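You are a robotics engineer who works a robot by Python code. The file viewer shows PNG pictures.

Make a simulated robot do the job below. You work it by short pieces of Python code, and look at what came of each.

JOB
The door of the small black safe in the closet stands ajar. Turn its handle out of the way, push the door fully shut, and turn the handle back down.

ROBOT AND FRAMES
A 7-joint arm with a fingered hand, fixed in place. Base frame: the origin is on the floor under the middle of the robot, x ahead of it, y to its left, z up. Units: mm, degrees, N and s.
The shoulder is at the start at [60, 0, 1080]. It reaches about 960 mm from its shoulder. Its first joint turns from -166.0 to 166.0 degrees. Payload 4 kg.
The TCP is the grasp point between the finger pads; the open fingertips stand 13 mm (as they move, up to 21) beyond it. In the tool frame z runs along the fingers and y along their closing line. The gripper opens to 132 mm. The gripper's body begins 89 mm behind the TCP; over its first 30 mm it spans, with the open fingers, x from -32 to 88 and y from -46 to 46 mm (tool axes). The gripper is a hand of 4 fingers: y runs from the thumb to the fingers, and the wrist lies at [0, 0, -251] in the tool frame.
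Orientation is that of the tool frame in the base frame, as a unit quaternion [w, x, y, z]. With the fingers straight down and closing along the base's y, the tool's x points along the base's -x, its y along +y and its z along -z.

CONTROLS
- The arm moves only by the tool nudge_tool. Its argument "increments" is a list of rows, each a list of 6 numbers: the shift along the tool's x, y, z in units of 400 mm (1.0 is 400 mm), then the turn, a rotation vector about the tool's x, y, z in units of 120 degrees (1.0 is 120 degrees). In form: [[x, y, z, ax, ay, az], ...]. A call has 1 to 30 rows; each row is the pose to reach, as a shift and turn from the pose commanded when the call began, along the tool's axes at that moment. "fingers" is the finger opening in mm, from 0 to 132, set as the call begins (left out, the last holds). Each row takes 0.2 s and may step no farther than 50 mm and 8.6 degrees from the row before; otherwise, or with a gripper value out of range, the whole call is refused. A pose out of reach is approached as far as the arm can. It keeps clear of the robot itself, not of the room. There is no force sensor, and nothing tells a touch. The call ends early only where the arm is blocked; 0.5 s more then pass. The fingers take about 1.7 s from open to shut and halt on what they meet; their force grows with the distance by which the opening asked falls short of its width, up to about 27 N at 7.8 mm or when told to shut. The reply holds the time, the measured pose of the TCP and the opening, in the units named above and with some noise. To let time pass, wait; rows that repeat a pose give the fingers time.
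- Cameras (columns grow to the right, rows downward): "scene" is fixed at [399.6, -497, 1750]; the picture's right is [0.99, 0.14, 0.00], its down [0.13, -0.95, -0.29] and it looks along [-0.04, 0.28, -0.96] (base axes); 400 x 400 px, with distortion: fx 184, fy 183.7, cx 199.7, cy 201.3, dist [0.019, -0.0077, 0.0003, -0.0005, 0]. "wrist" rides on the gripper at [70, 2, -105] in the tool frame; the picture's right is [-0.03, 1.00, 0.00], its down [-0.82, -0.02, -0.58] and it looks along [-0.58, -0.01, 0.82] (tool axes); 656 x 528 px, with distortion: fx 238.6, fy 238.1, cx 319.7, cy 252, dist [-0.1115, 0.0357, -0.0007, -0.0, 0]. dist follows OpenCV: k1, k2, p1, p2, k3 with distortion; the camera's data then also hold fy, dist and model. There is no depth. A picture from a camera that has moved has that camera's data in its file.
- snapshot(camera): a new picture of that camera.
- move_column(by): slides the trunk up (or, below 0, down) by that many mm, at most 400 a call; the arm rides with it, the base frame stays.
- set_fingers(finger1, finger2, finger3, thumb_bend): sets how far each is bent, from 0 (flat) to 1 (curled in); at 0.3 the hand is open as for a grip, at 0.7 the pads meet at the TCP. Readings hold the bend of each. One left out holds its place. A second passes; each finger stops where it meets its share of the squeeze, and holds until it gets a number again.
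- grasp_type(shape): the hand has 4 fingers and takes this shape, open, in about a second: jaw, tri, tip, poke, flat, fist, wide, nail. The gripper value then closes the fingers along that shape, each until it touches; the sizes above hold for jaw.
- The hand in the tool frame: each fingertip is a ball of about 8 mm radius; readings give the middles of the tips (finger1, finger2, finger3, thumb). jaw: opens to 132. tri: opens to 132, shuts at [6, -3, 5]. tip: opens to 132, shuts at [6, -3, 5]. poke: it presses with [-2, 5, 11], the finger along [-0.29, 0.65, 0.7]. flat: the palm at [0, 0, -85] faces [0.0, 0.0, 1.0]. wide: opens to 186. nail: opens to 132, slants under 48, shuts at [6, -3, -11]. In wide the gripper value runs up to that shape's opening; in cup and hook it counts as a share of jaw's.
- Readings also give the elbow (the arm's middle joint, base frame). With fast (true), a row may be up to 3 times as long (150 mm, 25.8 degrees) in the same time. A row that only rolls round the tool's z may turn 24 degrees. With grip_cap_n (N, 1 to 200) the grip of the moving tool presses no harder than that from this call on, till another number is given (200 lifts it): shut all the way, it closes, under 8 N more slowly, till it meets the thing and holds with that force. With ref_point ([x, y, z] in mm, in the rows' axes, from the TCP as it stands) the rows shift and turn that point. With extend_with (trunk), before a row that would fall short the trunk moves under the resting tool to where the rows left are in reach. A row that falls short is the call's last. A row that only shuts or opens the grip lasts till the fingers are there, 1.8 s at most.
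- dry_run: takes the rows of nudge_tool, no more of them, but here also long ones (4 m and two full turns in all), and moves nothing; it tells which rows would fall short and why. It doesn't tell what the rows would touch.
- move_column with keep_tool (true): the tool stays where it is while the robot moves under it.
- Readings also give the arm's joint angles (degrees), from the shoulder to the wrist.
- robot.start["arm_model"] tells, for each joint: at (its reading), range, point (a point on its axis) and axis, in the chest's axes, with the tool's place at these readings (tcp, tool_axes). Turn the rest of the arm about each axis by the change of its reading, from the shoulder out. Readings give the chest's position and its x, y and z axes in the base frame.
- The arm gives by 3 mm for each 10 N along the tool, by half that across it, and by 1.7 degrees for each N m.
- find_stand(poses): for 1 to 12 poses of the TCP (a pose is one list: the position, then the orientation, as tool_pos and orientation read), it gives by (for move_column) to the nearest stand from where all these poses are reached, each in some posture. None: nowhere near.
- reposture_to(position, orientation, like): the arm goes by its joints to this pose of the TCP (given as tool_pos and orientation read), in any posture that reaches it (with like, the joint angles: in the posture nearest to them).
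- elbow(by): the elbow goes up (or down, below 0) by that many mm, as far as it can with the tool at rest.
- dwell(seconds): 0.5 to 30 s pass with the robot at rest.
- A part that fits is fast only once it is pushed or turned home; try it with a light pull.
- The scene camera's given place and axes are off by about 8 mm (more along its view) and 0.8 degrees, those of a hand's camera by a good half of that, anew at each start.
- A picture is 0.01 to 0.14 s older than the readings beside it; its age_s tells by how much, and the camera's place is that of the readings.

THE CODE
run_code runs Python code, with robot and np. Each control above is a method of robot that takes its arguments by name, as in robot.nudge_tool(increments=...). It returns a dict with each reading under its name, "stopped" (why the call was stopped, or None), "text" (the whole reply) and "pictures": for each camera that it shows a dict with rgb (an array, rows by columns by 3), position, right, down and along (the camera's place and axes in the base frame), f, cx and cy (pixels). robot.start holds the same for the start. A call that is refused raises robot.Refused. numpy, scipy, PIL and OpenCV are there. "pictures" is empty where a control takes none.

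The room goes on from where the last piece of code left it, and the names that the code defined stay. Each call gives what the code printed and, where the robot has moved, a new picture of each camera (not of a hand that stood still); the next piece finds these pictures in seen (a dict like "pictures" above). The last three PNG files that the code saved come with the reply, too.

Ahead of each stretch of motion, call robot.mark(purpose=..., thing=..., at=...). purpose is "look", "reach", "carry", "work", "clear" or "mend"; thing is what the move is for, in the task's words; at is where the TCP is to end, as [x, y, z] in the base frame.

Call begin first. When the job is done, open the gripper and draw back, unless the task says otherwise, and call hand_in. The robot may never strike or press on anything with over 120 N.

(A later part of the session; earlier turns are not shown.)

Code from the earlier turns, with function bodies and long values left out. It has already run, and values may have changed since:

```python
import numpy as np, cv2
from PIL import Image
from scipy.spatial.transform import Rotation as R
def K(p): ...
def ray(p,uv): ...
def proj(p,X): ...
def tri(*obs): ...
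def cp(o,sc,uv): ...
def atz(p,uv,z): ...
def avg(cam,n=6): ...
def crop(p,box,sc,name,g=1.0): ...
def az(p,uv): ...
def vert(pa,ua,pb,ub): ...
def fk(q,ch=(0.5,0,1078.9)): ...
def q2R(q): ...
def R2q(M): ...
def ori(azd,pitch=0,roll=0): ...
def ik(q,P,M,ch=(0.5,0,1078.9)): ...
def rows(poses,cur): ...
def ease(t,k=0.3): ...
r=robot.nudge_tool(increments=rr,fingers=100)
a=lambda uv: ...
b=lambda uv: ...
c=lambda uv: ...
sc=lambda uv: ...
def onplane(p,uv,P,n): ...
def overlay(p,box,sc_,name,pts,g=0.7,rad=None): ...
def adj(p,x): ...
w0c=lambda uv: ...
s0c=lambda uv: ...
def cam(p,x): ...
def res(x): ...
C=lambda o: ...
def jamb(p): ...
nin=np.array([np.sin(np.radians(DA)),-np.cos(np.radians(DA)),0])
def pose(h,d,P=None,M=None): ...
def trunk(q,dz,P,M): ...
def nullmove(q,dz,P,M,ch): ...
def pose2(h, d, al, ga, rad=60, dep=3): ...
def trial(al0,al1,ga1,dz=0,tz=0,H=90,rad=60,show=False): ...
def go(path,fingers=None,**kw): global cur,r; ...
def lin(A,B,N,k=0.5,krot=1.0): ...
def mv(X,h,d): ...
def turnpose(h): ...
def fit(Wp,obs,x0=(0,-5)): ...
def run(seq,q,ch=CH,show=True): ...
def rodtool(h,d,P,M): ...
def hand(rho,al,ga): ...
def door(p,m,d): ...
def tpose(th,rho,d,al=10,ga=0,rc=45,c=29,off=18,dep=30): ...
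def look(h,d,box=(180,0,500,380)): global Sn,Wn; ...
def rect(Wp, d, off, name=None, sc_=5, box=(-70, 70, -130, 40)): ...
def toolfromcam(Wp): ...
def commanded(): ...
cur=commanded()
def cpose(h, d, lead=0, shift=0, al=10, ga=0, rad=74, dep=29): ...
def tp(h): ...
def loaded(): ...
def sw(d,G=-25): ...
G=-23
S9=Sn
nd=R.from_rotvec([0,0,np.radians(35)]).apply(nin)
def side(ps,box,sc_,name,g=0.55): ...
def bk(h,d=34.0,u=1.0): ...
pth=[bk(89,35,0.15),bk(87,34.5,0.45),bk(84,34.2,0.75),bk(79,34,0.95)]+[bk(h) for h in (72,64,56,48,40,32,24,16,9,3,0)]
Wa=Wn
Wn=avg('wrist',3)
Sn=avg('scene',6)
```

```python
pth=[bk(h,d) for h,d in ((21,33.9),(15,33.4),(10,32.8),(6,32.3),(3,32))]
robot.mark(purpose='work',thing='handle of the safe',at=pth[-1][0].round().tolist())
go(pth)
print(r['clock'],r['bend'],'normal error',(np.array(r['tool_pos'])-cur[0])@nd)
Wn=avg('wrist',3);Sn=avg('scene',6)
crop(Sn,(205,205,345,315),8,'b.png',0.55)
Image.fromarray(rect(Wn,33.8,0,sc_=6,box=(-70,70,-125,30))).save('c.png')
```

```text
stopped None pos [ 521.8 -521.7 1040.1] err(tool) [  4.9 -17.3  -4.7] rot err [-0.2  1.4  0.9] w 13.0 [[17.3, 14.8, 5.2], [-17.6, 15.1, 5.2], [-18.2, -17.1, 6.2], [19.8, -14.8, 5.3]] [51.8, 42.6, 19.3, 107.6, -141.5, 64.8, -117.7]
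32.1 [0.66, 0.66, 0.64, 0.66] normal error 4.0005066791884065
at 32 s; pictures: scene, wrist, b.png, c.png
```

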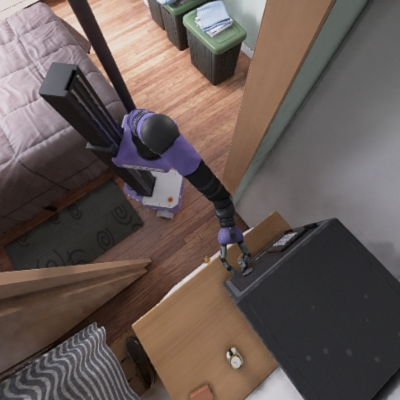

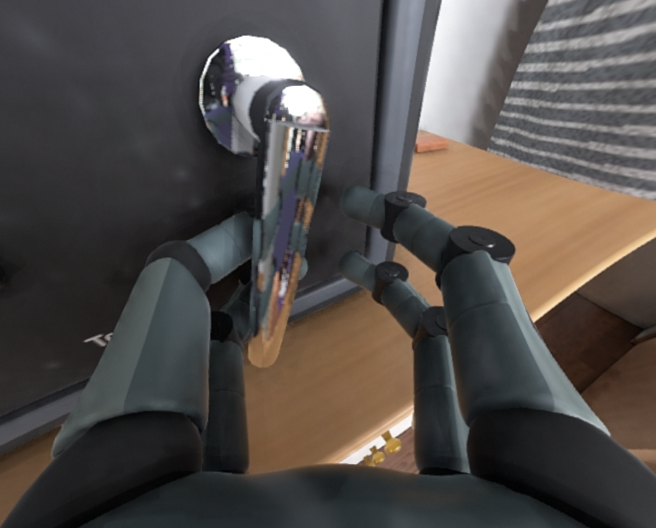

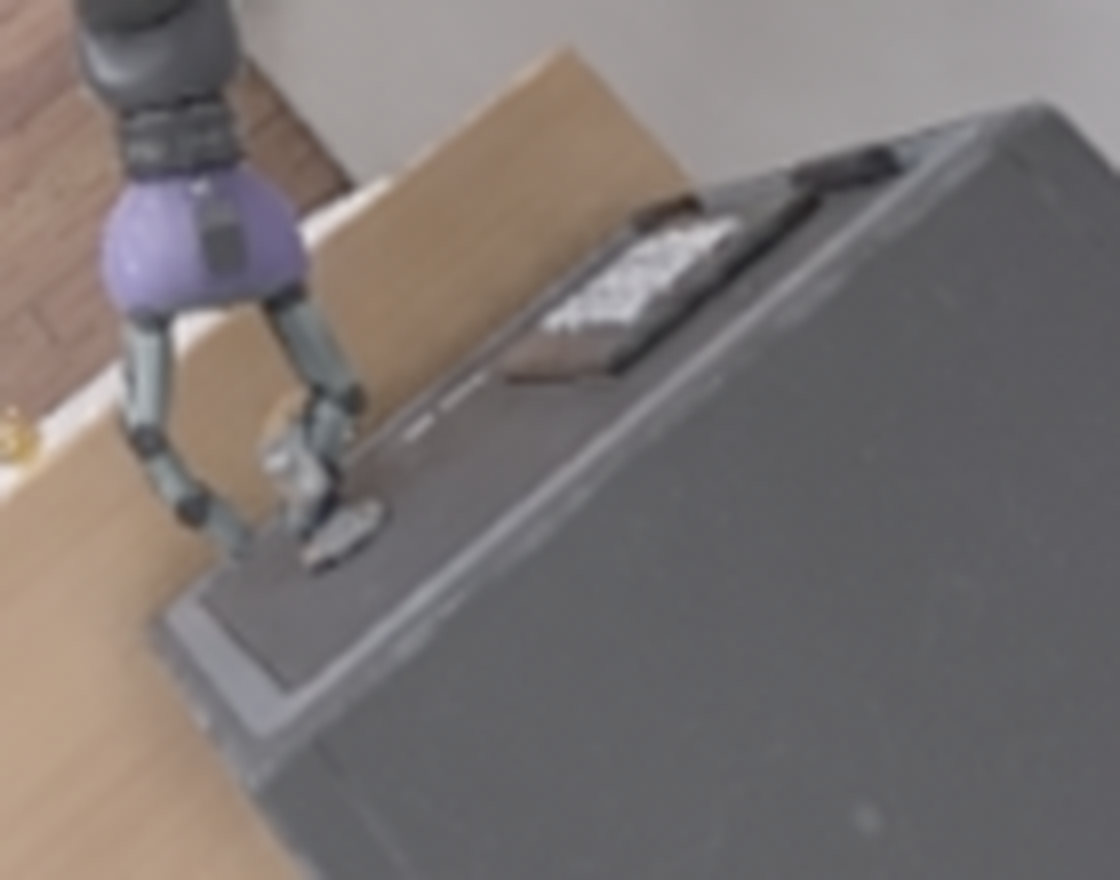

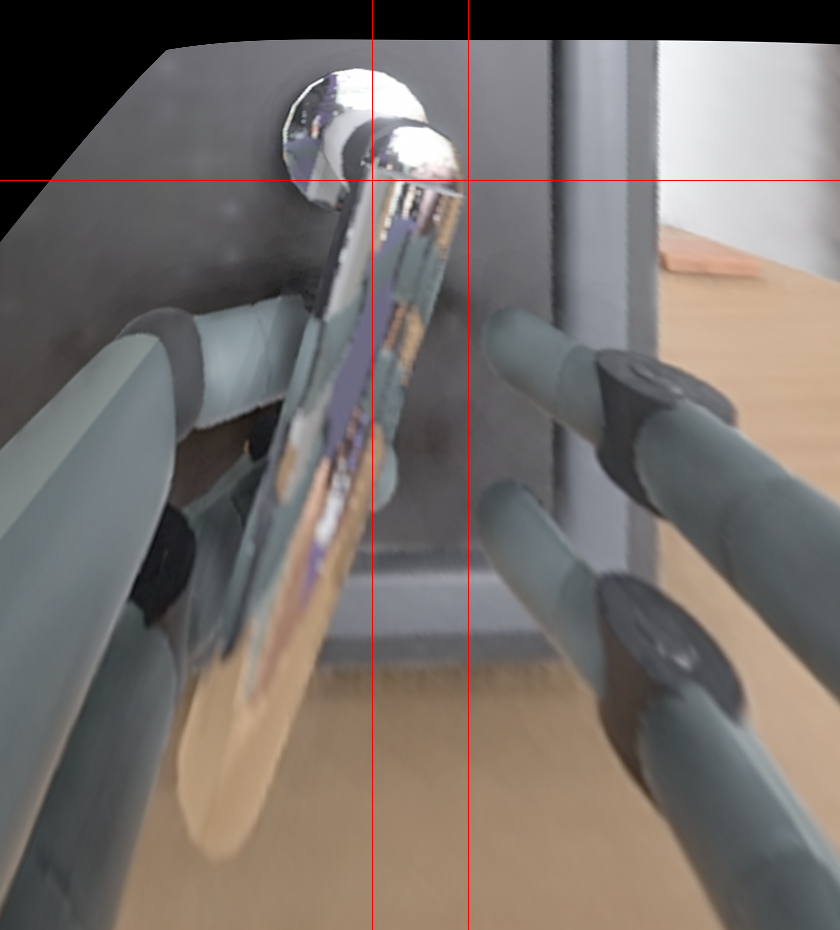

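```python
def bk2(h,d,sh): return cpose(h,d,-2,sh,al=8,ga=G,rad=63,dep=28)
pth=[bk2(0,31.8,-25.5),bk2(-4,31.6,-28),bk2(-7.5,31.5,-30),bk2(-10,31.5,-31.5)]
robot.mark(purpose='work',thing='handle of the safe',at=pth[-1][0].round().tolist())
go(pth)
print(r['clock'],r['bend'],'normal error',(np.array(r['tool_pos'])-cur[0])@nd)
Wn=avg('wrist',3);Sn=avg('scene',6)
crop(Sn,(205,205,345,315),8,'b.png',0.55)
Image.fromarray(rect(Wn,33.8,0,sc_=6,box=(-70,70,-125,30))).save('c.png')
```

```text
stopped None pos [ 507.8 -535.9 1044.4] err(tool) [  3.8 -20.   -2. ] rot err [-0.4  1.2  1.4] w 14.6 [[17.3, 14.8, 5.2], [-17.6, 15.1, 5.2], [-17.8, -17.1, 6.0], [17.5, -15.7, 5.2]] [49.6, 43.8, 14.3, 107.8, -144.0, 69.2, -124.5]
33.4 [0.66, 0.66, 0.65, 0.66] normal error 7.679299978726398
at 33 s; pictures: scene, wrist, b.png, c.png
```

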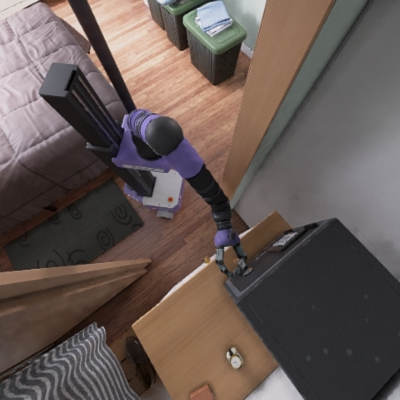

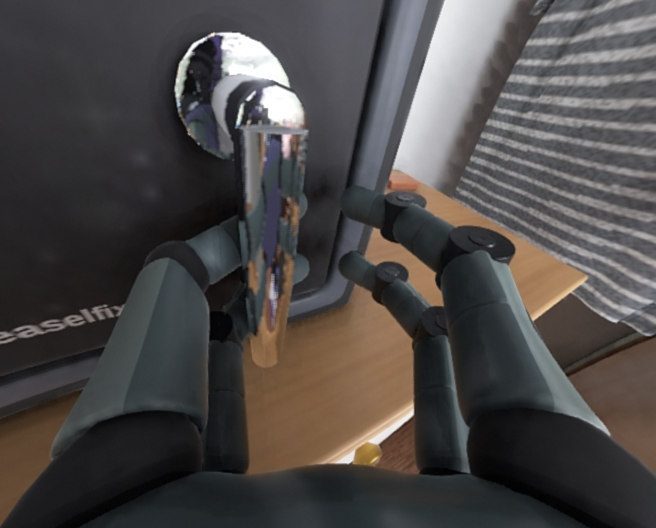

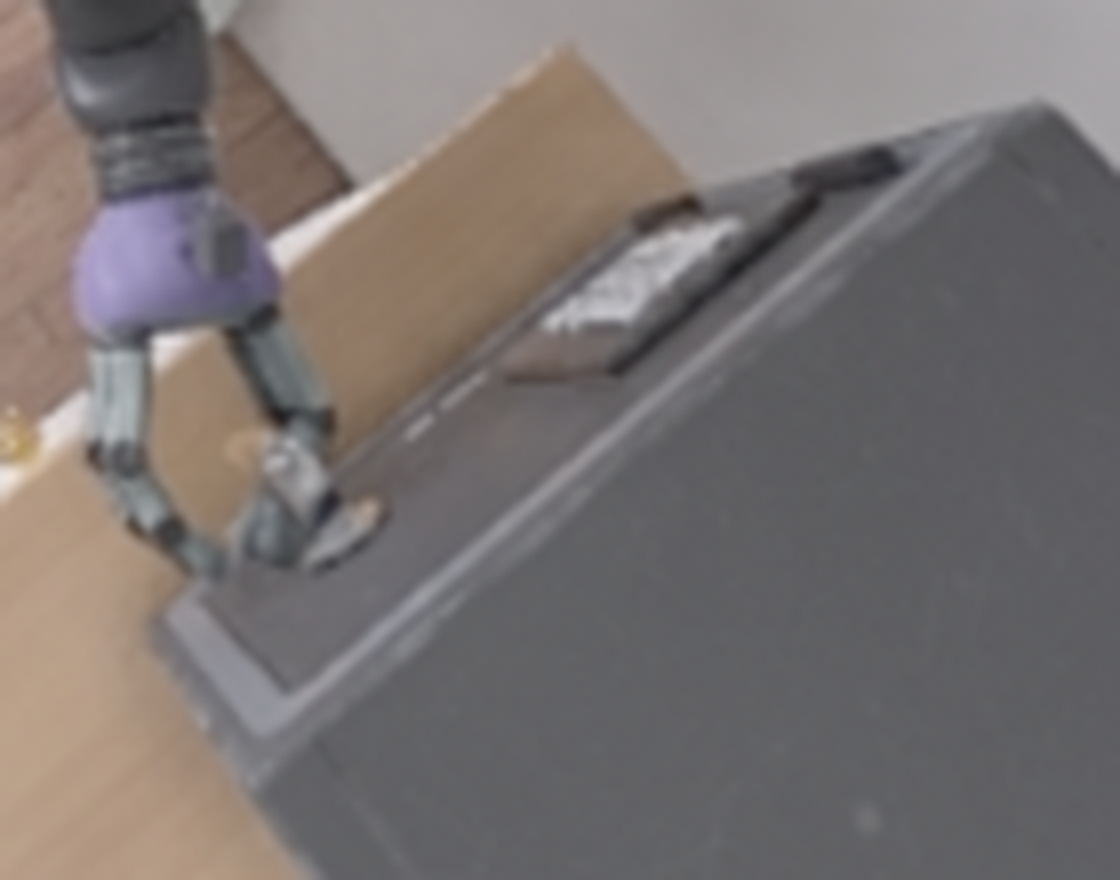

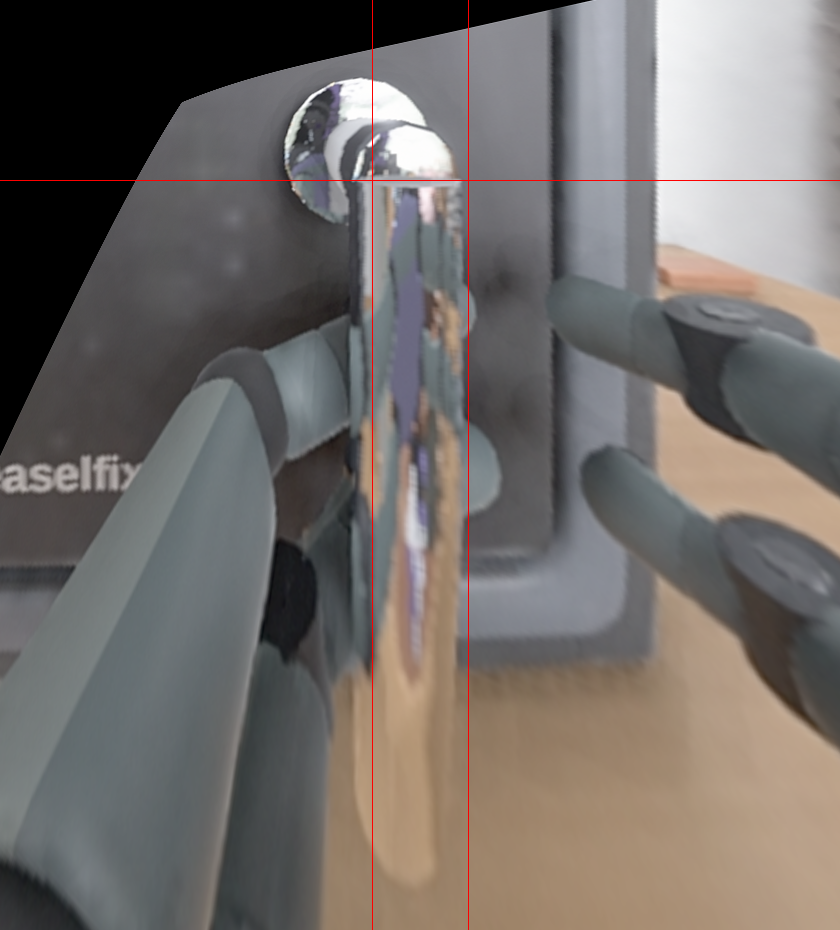

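```python
go([bk2(-11.5,31.5,-33)])
A_=cpose(0,32.5,0,-3,al=8,ga=G,rad=63,dep=17)
B_=(A_[0]-125*A_[1][:,2]+[0,0,10],A_[1])
pth=lin(cur,A_,4,0)
pth+=[(A_[0]+(B_[0]-A_[0])*t,A_[1]) for t in (0.1,0.25,0.45,0.65,0.82,0.94,1.0)]
print(run(pth,np.array(r['joint angles']),show=False),robot.dry_run(increments=rows(pth,cur))['text'].split('\n')[0][:150])
for p,m in pth[:7]:print(rodtool(0,33.8,p,m)[2])
robot.mark(purpose='clear',thing='handle of the safe',at=B_[0].round().tolist())
go(pth,fingers=64)
Wn=avg('wrist',4);Sn=avg('scene',6)
crop(Wn,(0,0,656,330),2,'a.png',0.6)
crop(Sn,(205,205,345,315),8,'b.png',0.55)
Image.fromarray(rect(Wn,33.8,0,sc_=4,box=(-200,90,-135,60))).save('c.png')
```

```text
stopped None pos [ 509.1 -536.9 1046.3] err(tool) [  5.3 -23.4  -1.9] rot err [-0.3  0.7  1.4] w 15.6 [[17.3, 14.8, 5.2], [-17.6, 15.1, 5.2], [-17.8, -17.1, 6.0], [17.9, -14.3, 4.9]] [49.4, 43.7, 13.8, 107.8, -144.1, 69.1, -125.4]
[113.  76. 123.  18.  19.  41.  48.] every row is in reach
[array([ 18. , -31.3, -32. ]), array([-18. , -37.2, -29.5])]
[array([ 18. , -22.1, -26.4]), array([-18. , -26.1, -23. ])]
[array([ 18. , -13.1, -20.9]), array([-18. , -15.1, -16.7])]
[array([ 18. ,  -4.1, -15.6]), array([-18. ,  -4.1, -10.5])]
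[array([18. , -4.1, -3.1]), array([-18. ,  -4.1,   2. ])]
[array([18. , -4.1, 15.7]), array([-18. ,  -4.1,  20.8])]
[array([18. , -4.1, 40.7]), array([-18. ,  -4.1,  45.8])]
stopped None pos [ 474.7 -393.7 1064.9] err(tool) [ 0.3  0.9 -0.8] rot err [ 0.1 -0.1 -0.1] w 63.4 [[18.0, 39.4, 4.3], [-18.1, 39.7, 5.5], [-17.3, -39.5, 3.9], [17.5, -40.0, 5.0]] [46.4, 29.9, 24.2, 129.5, -132.1, 74.7, -115.1]
at 37 s; pictures: scene, wrist, a.png, b.png, c.png
```

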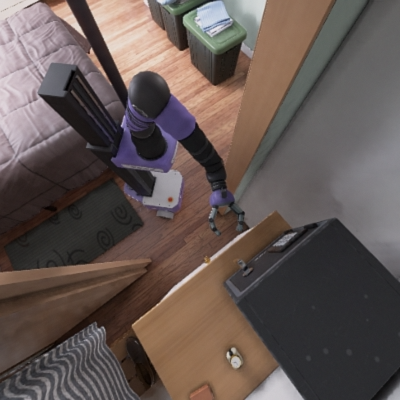

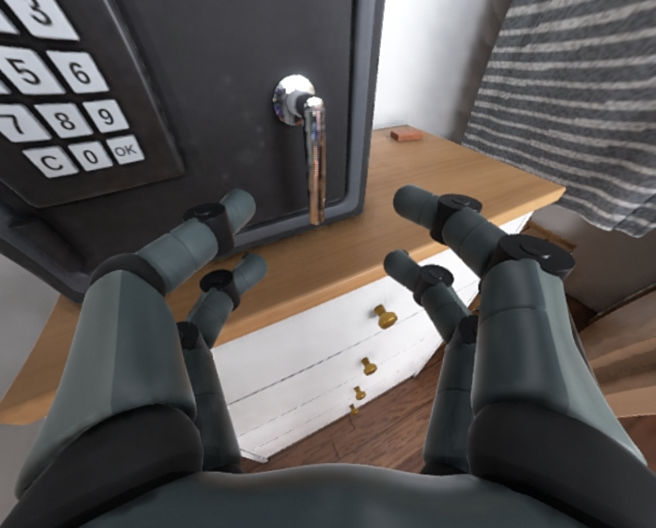

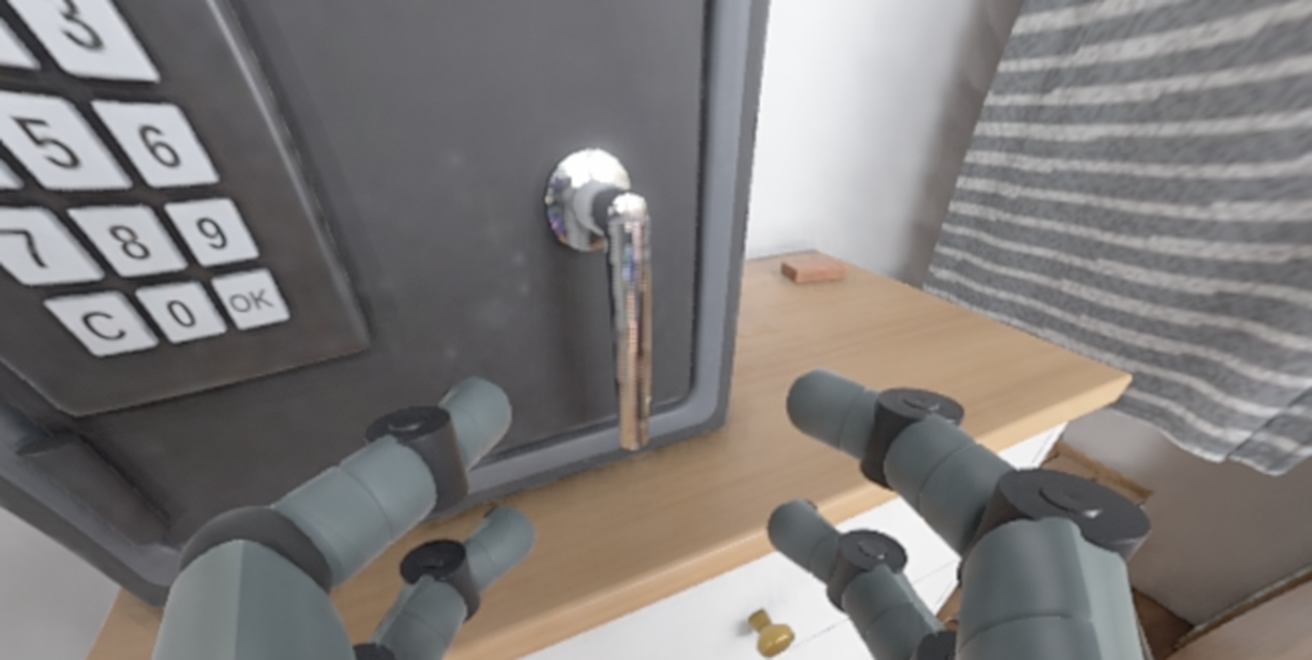

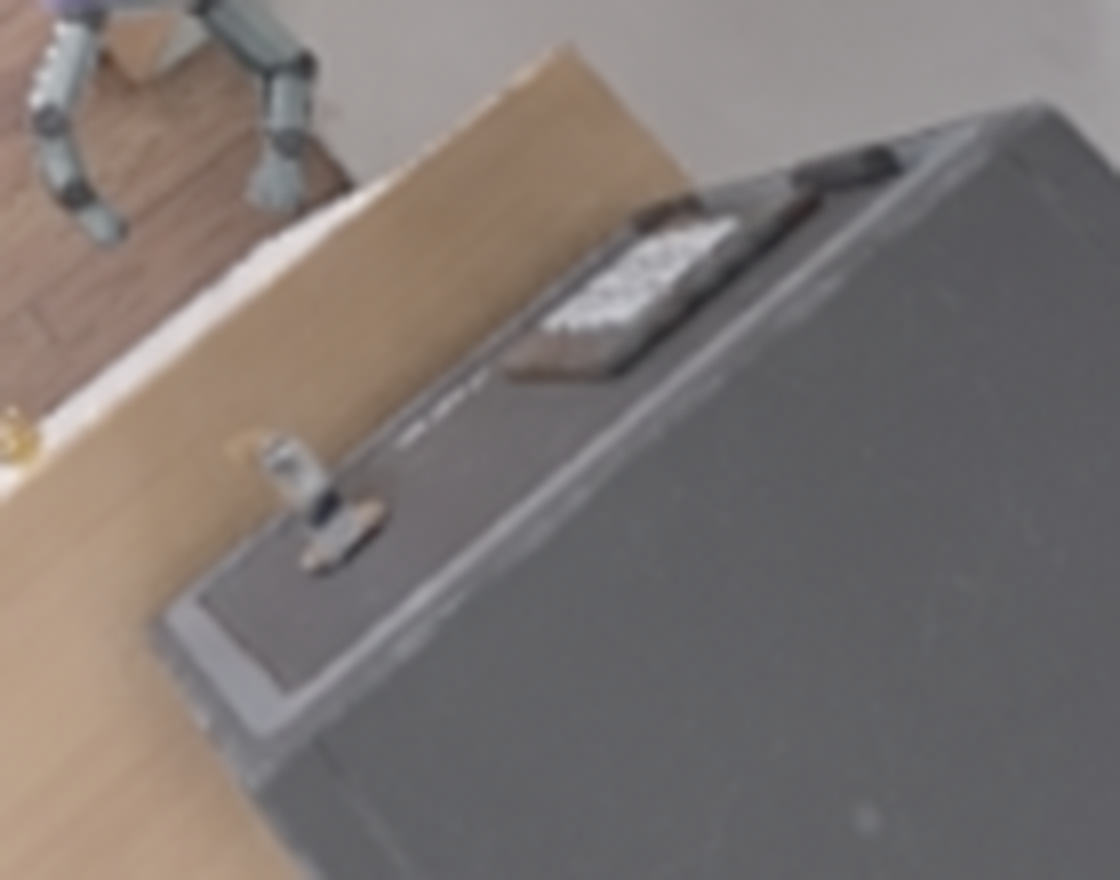

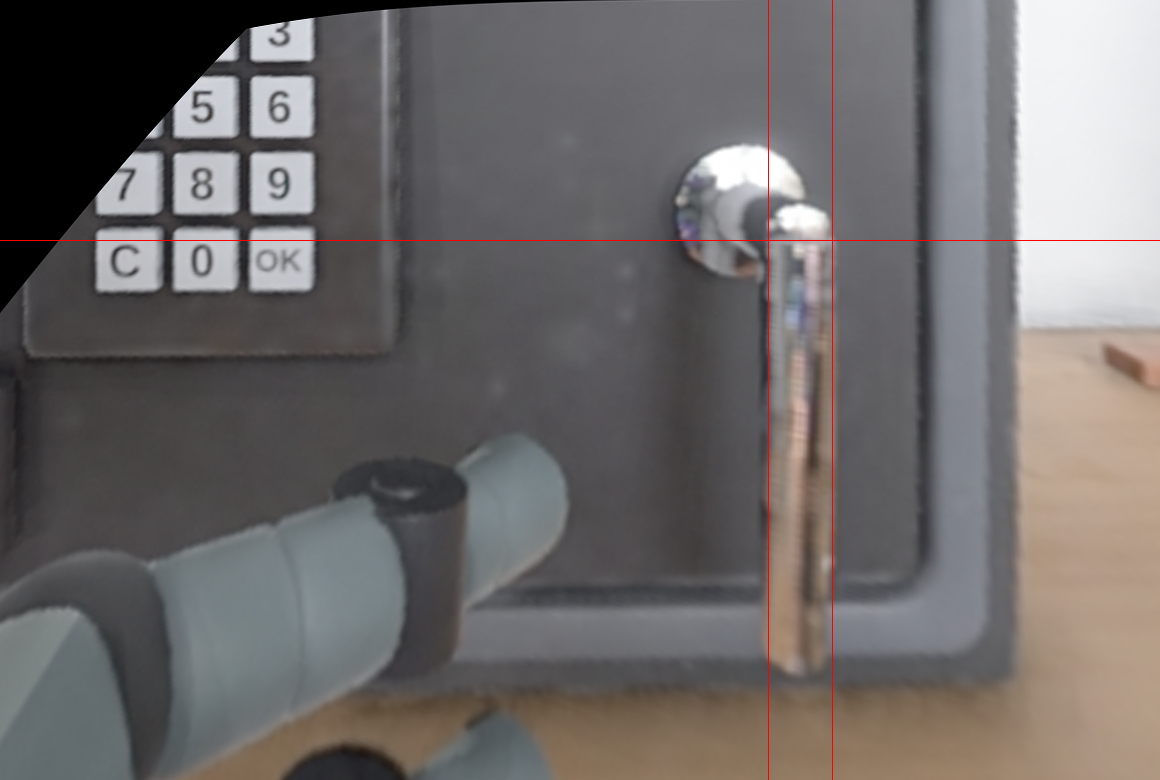

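Request:
hand_in()

```text
Handed in.
```

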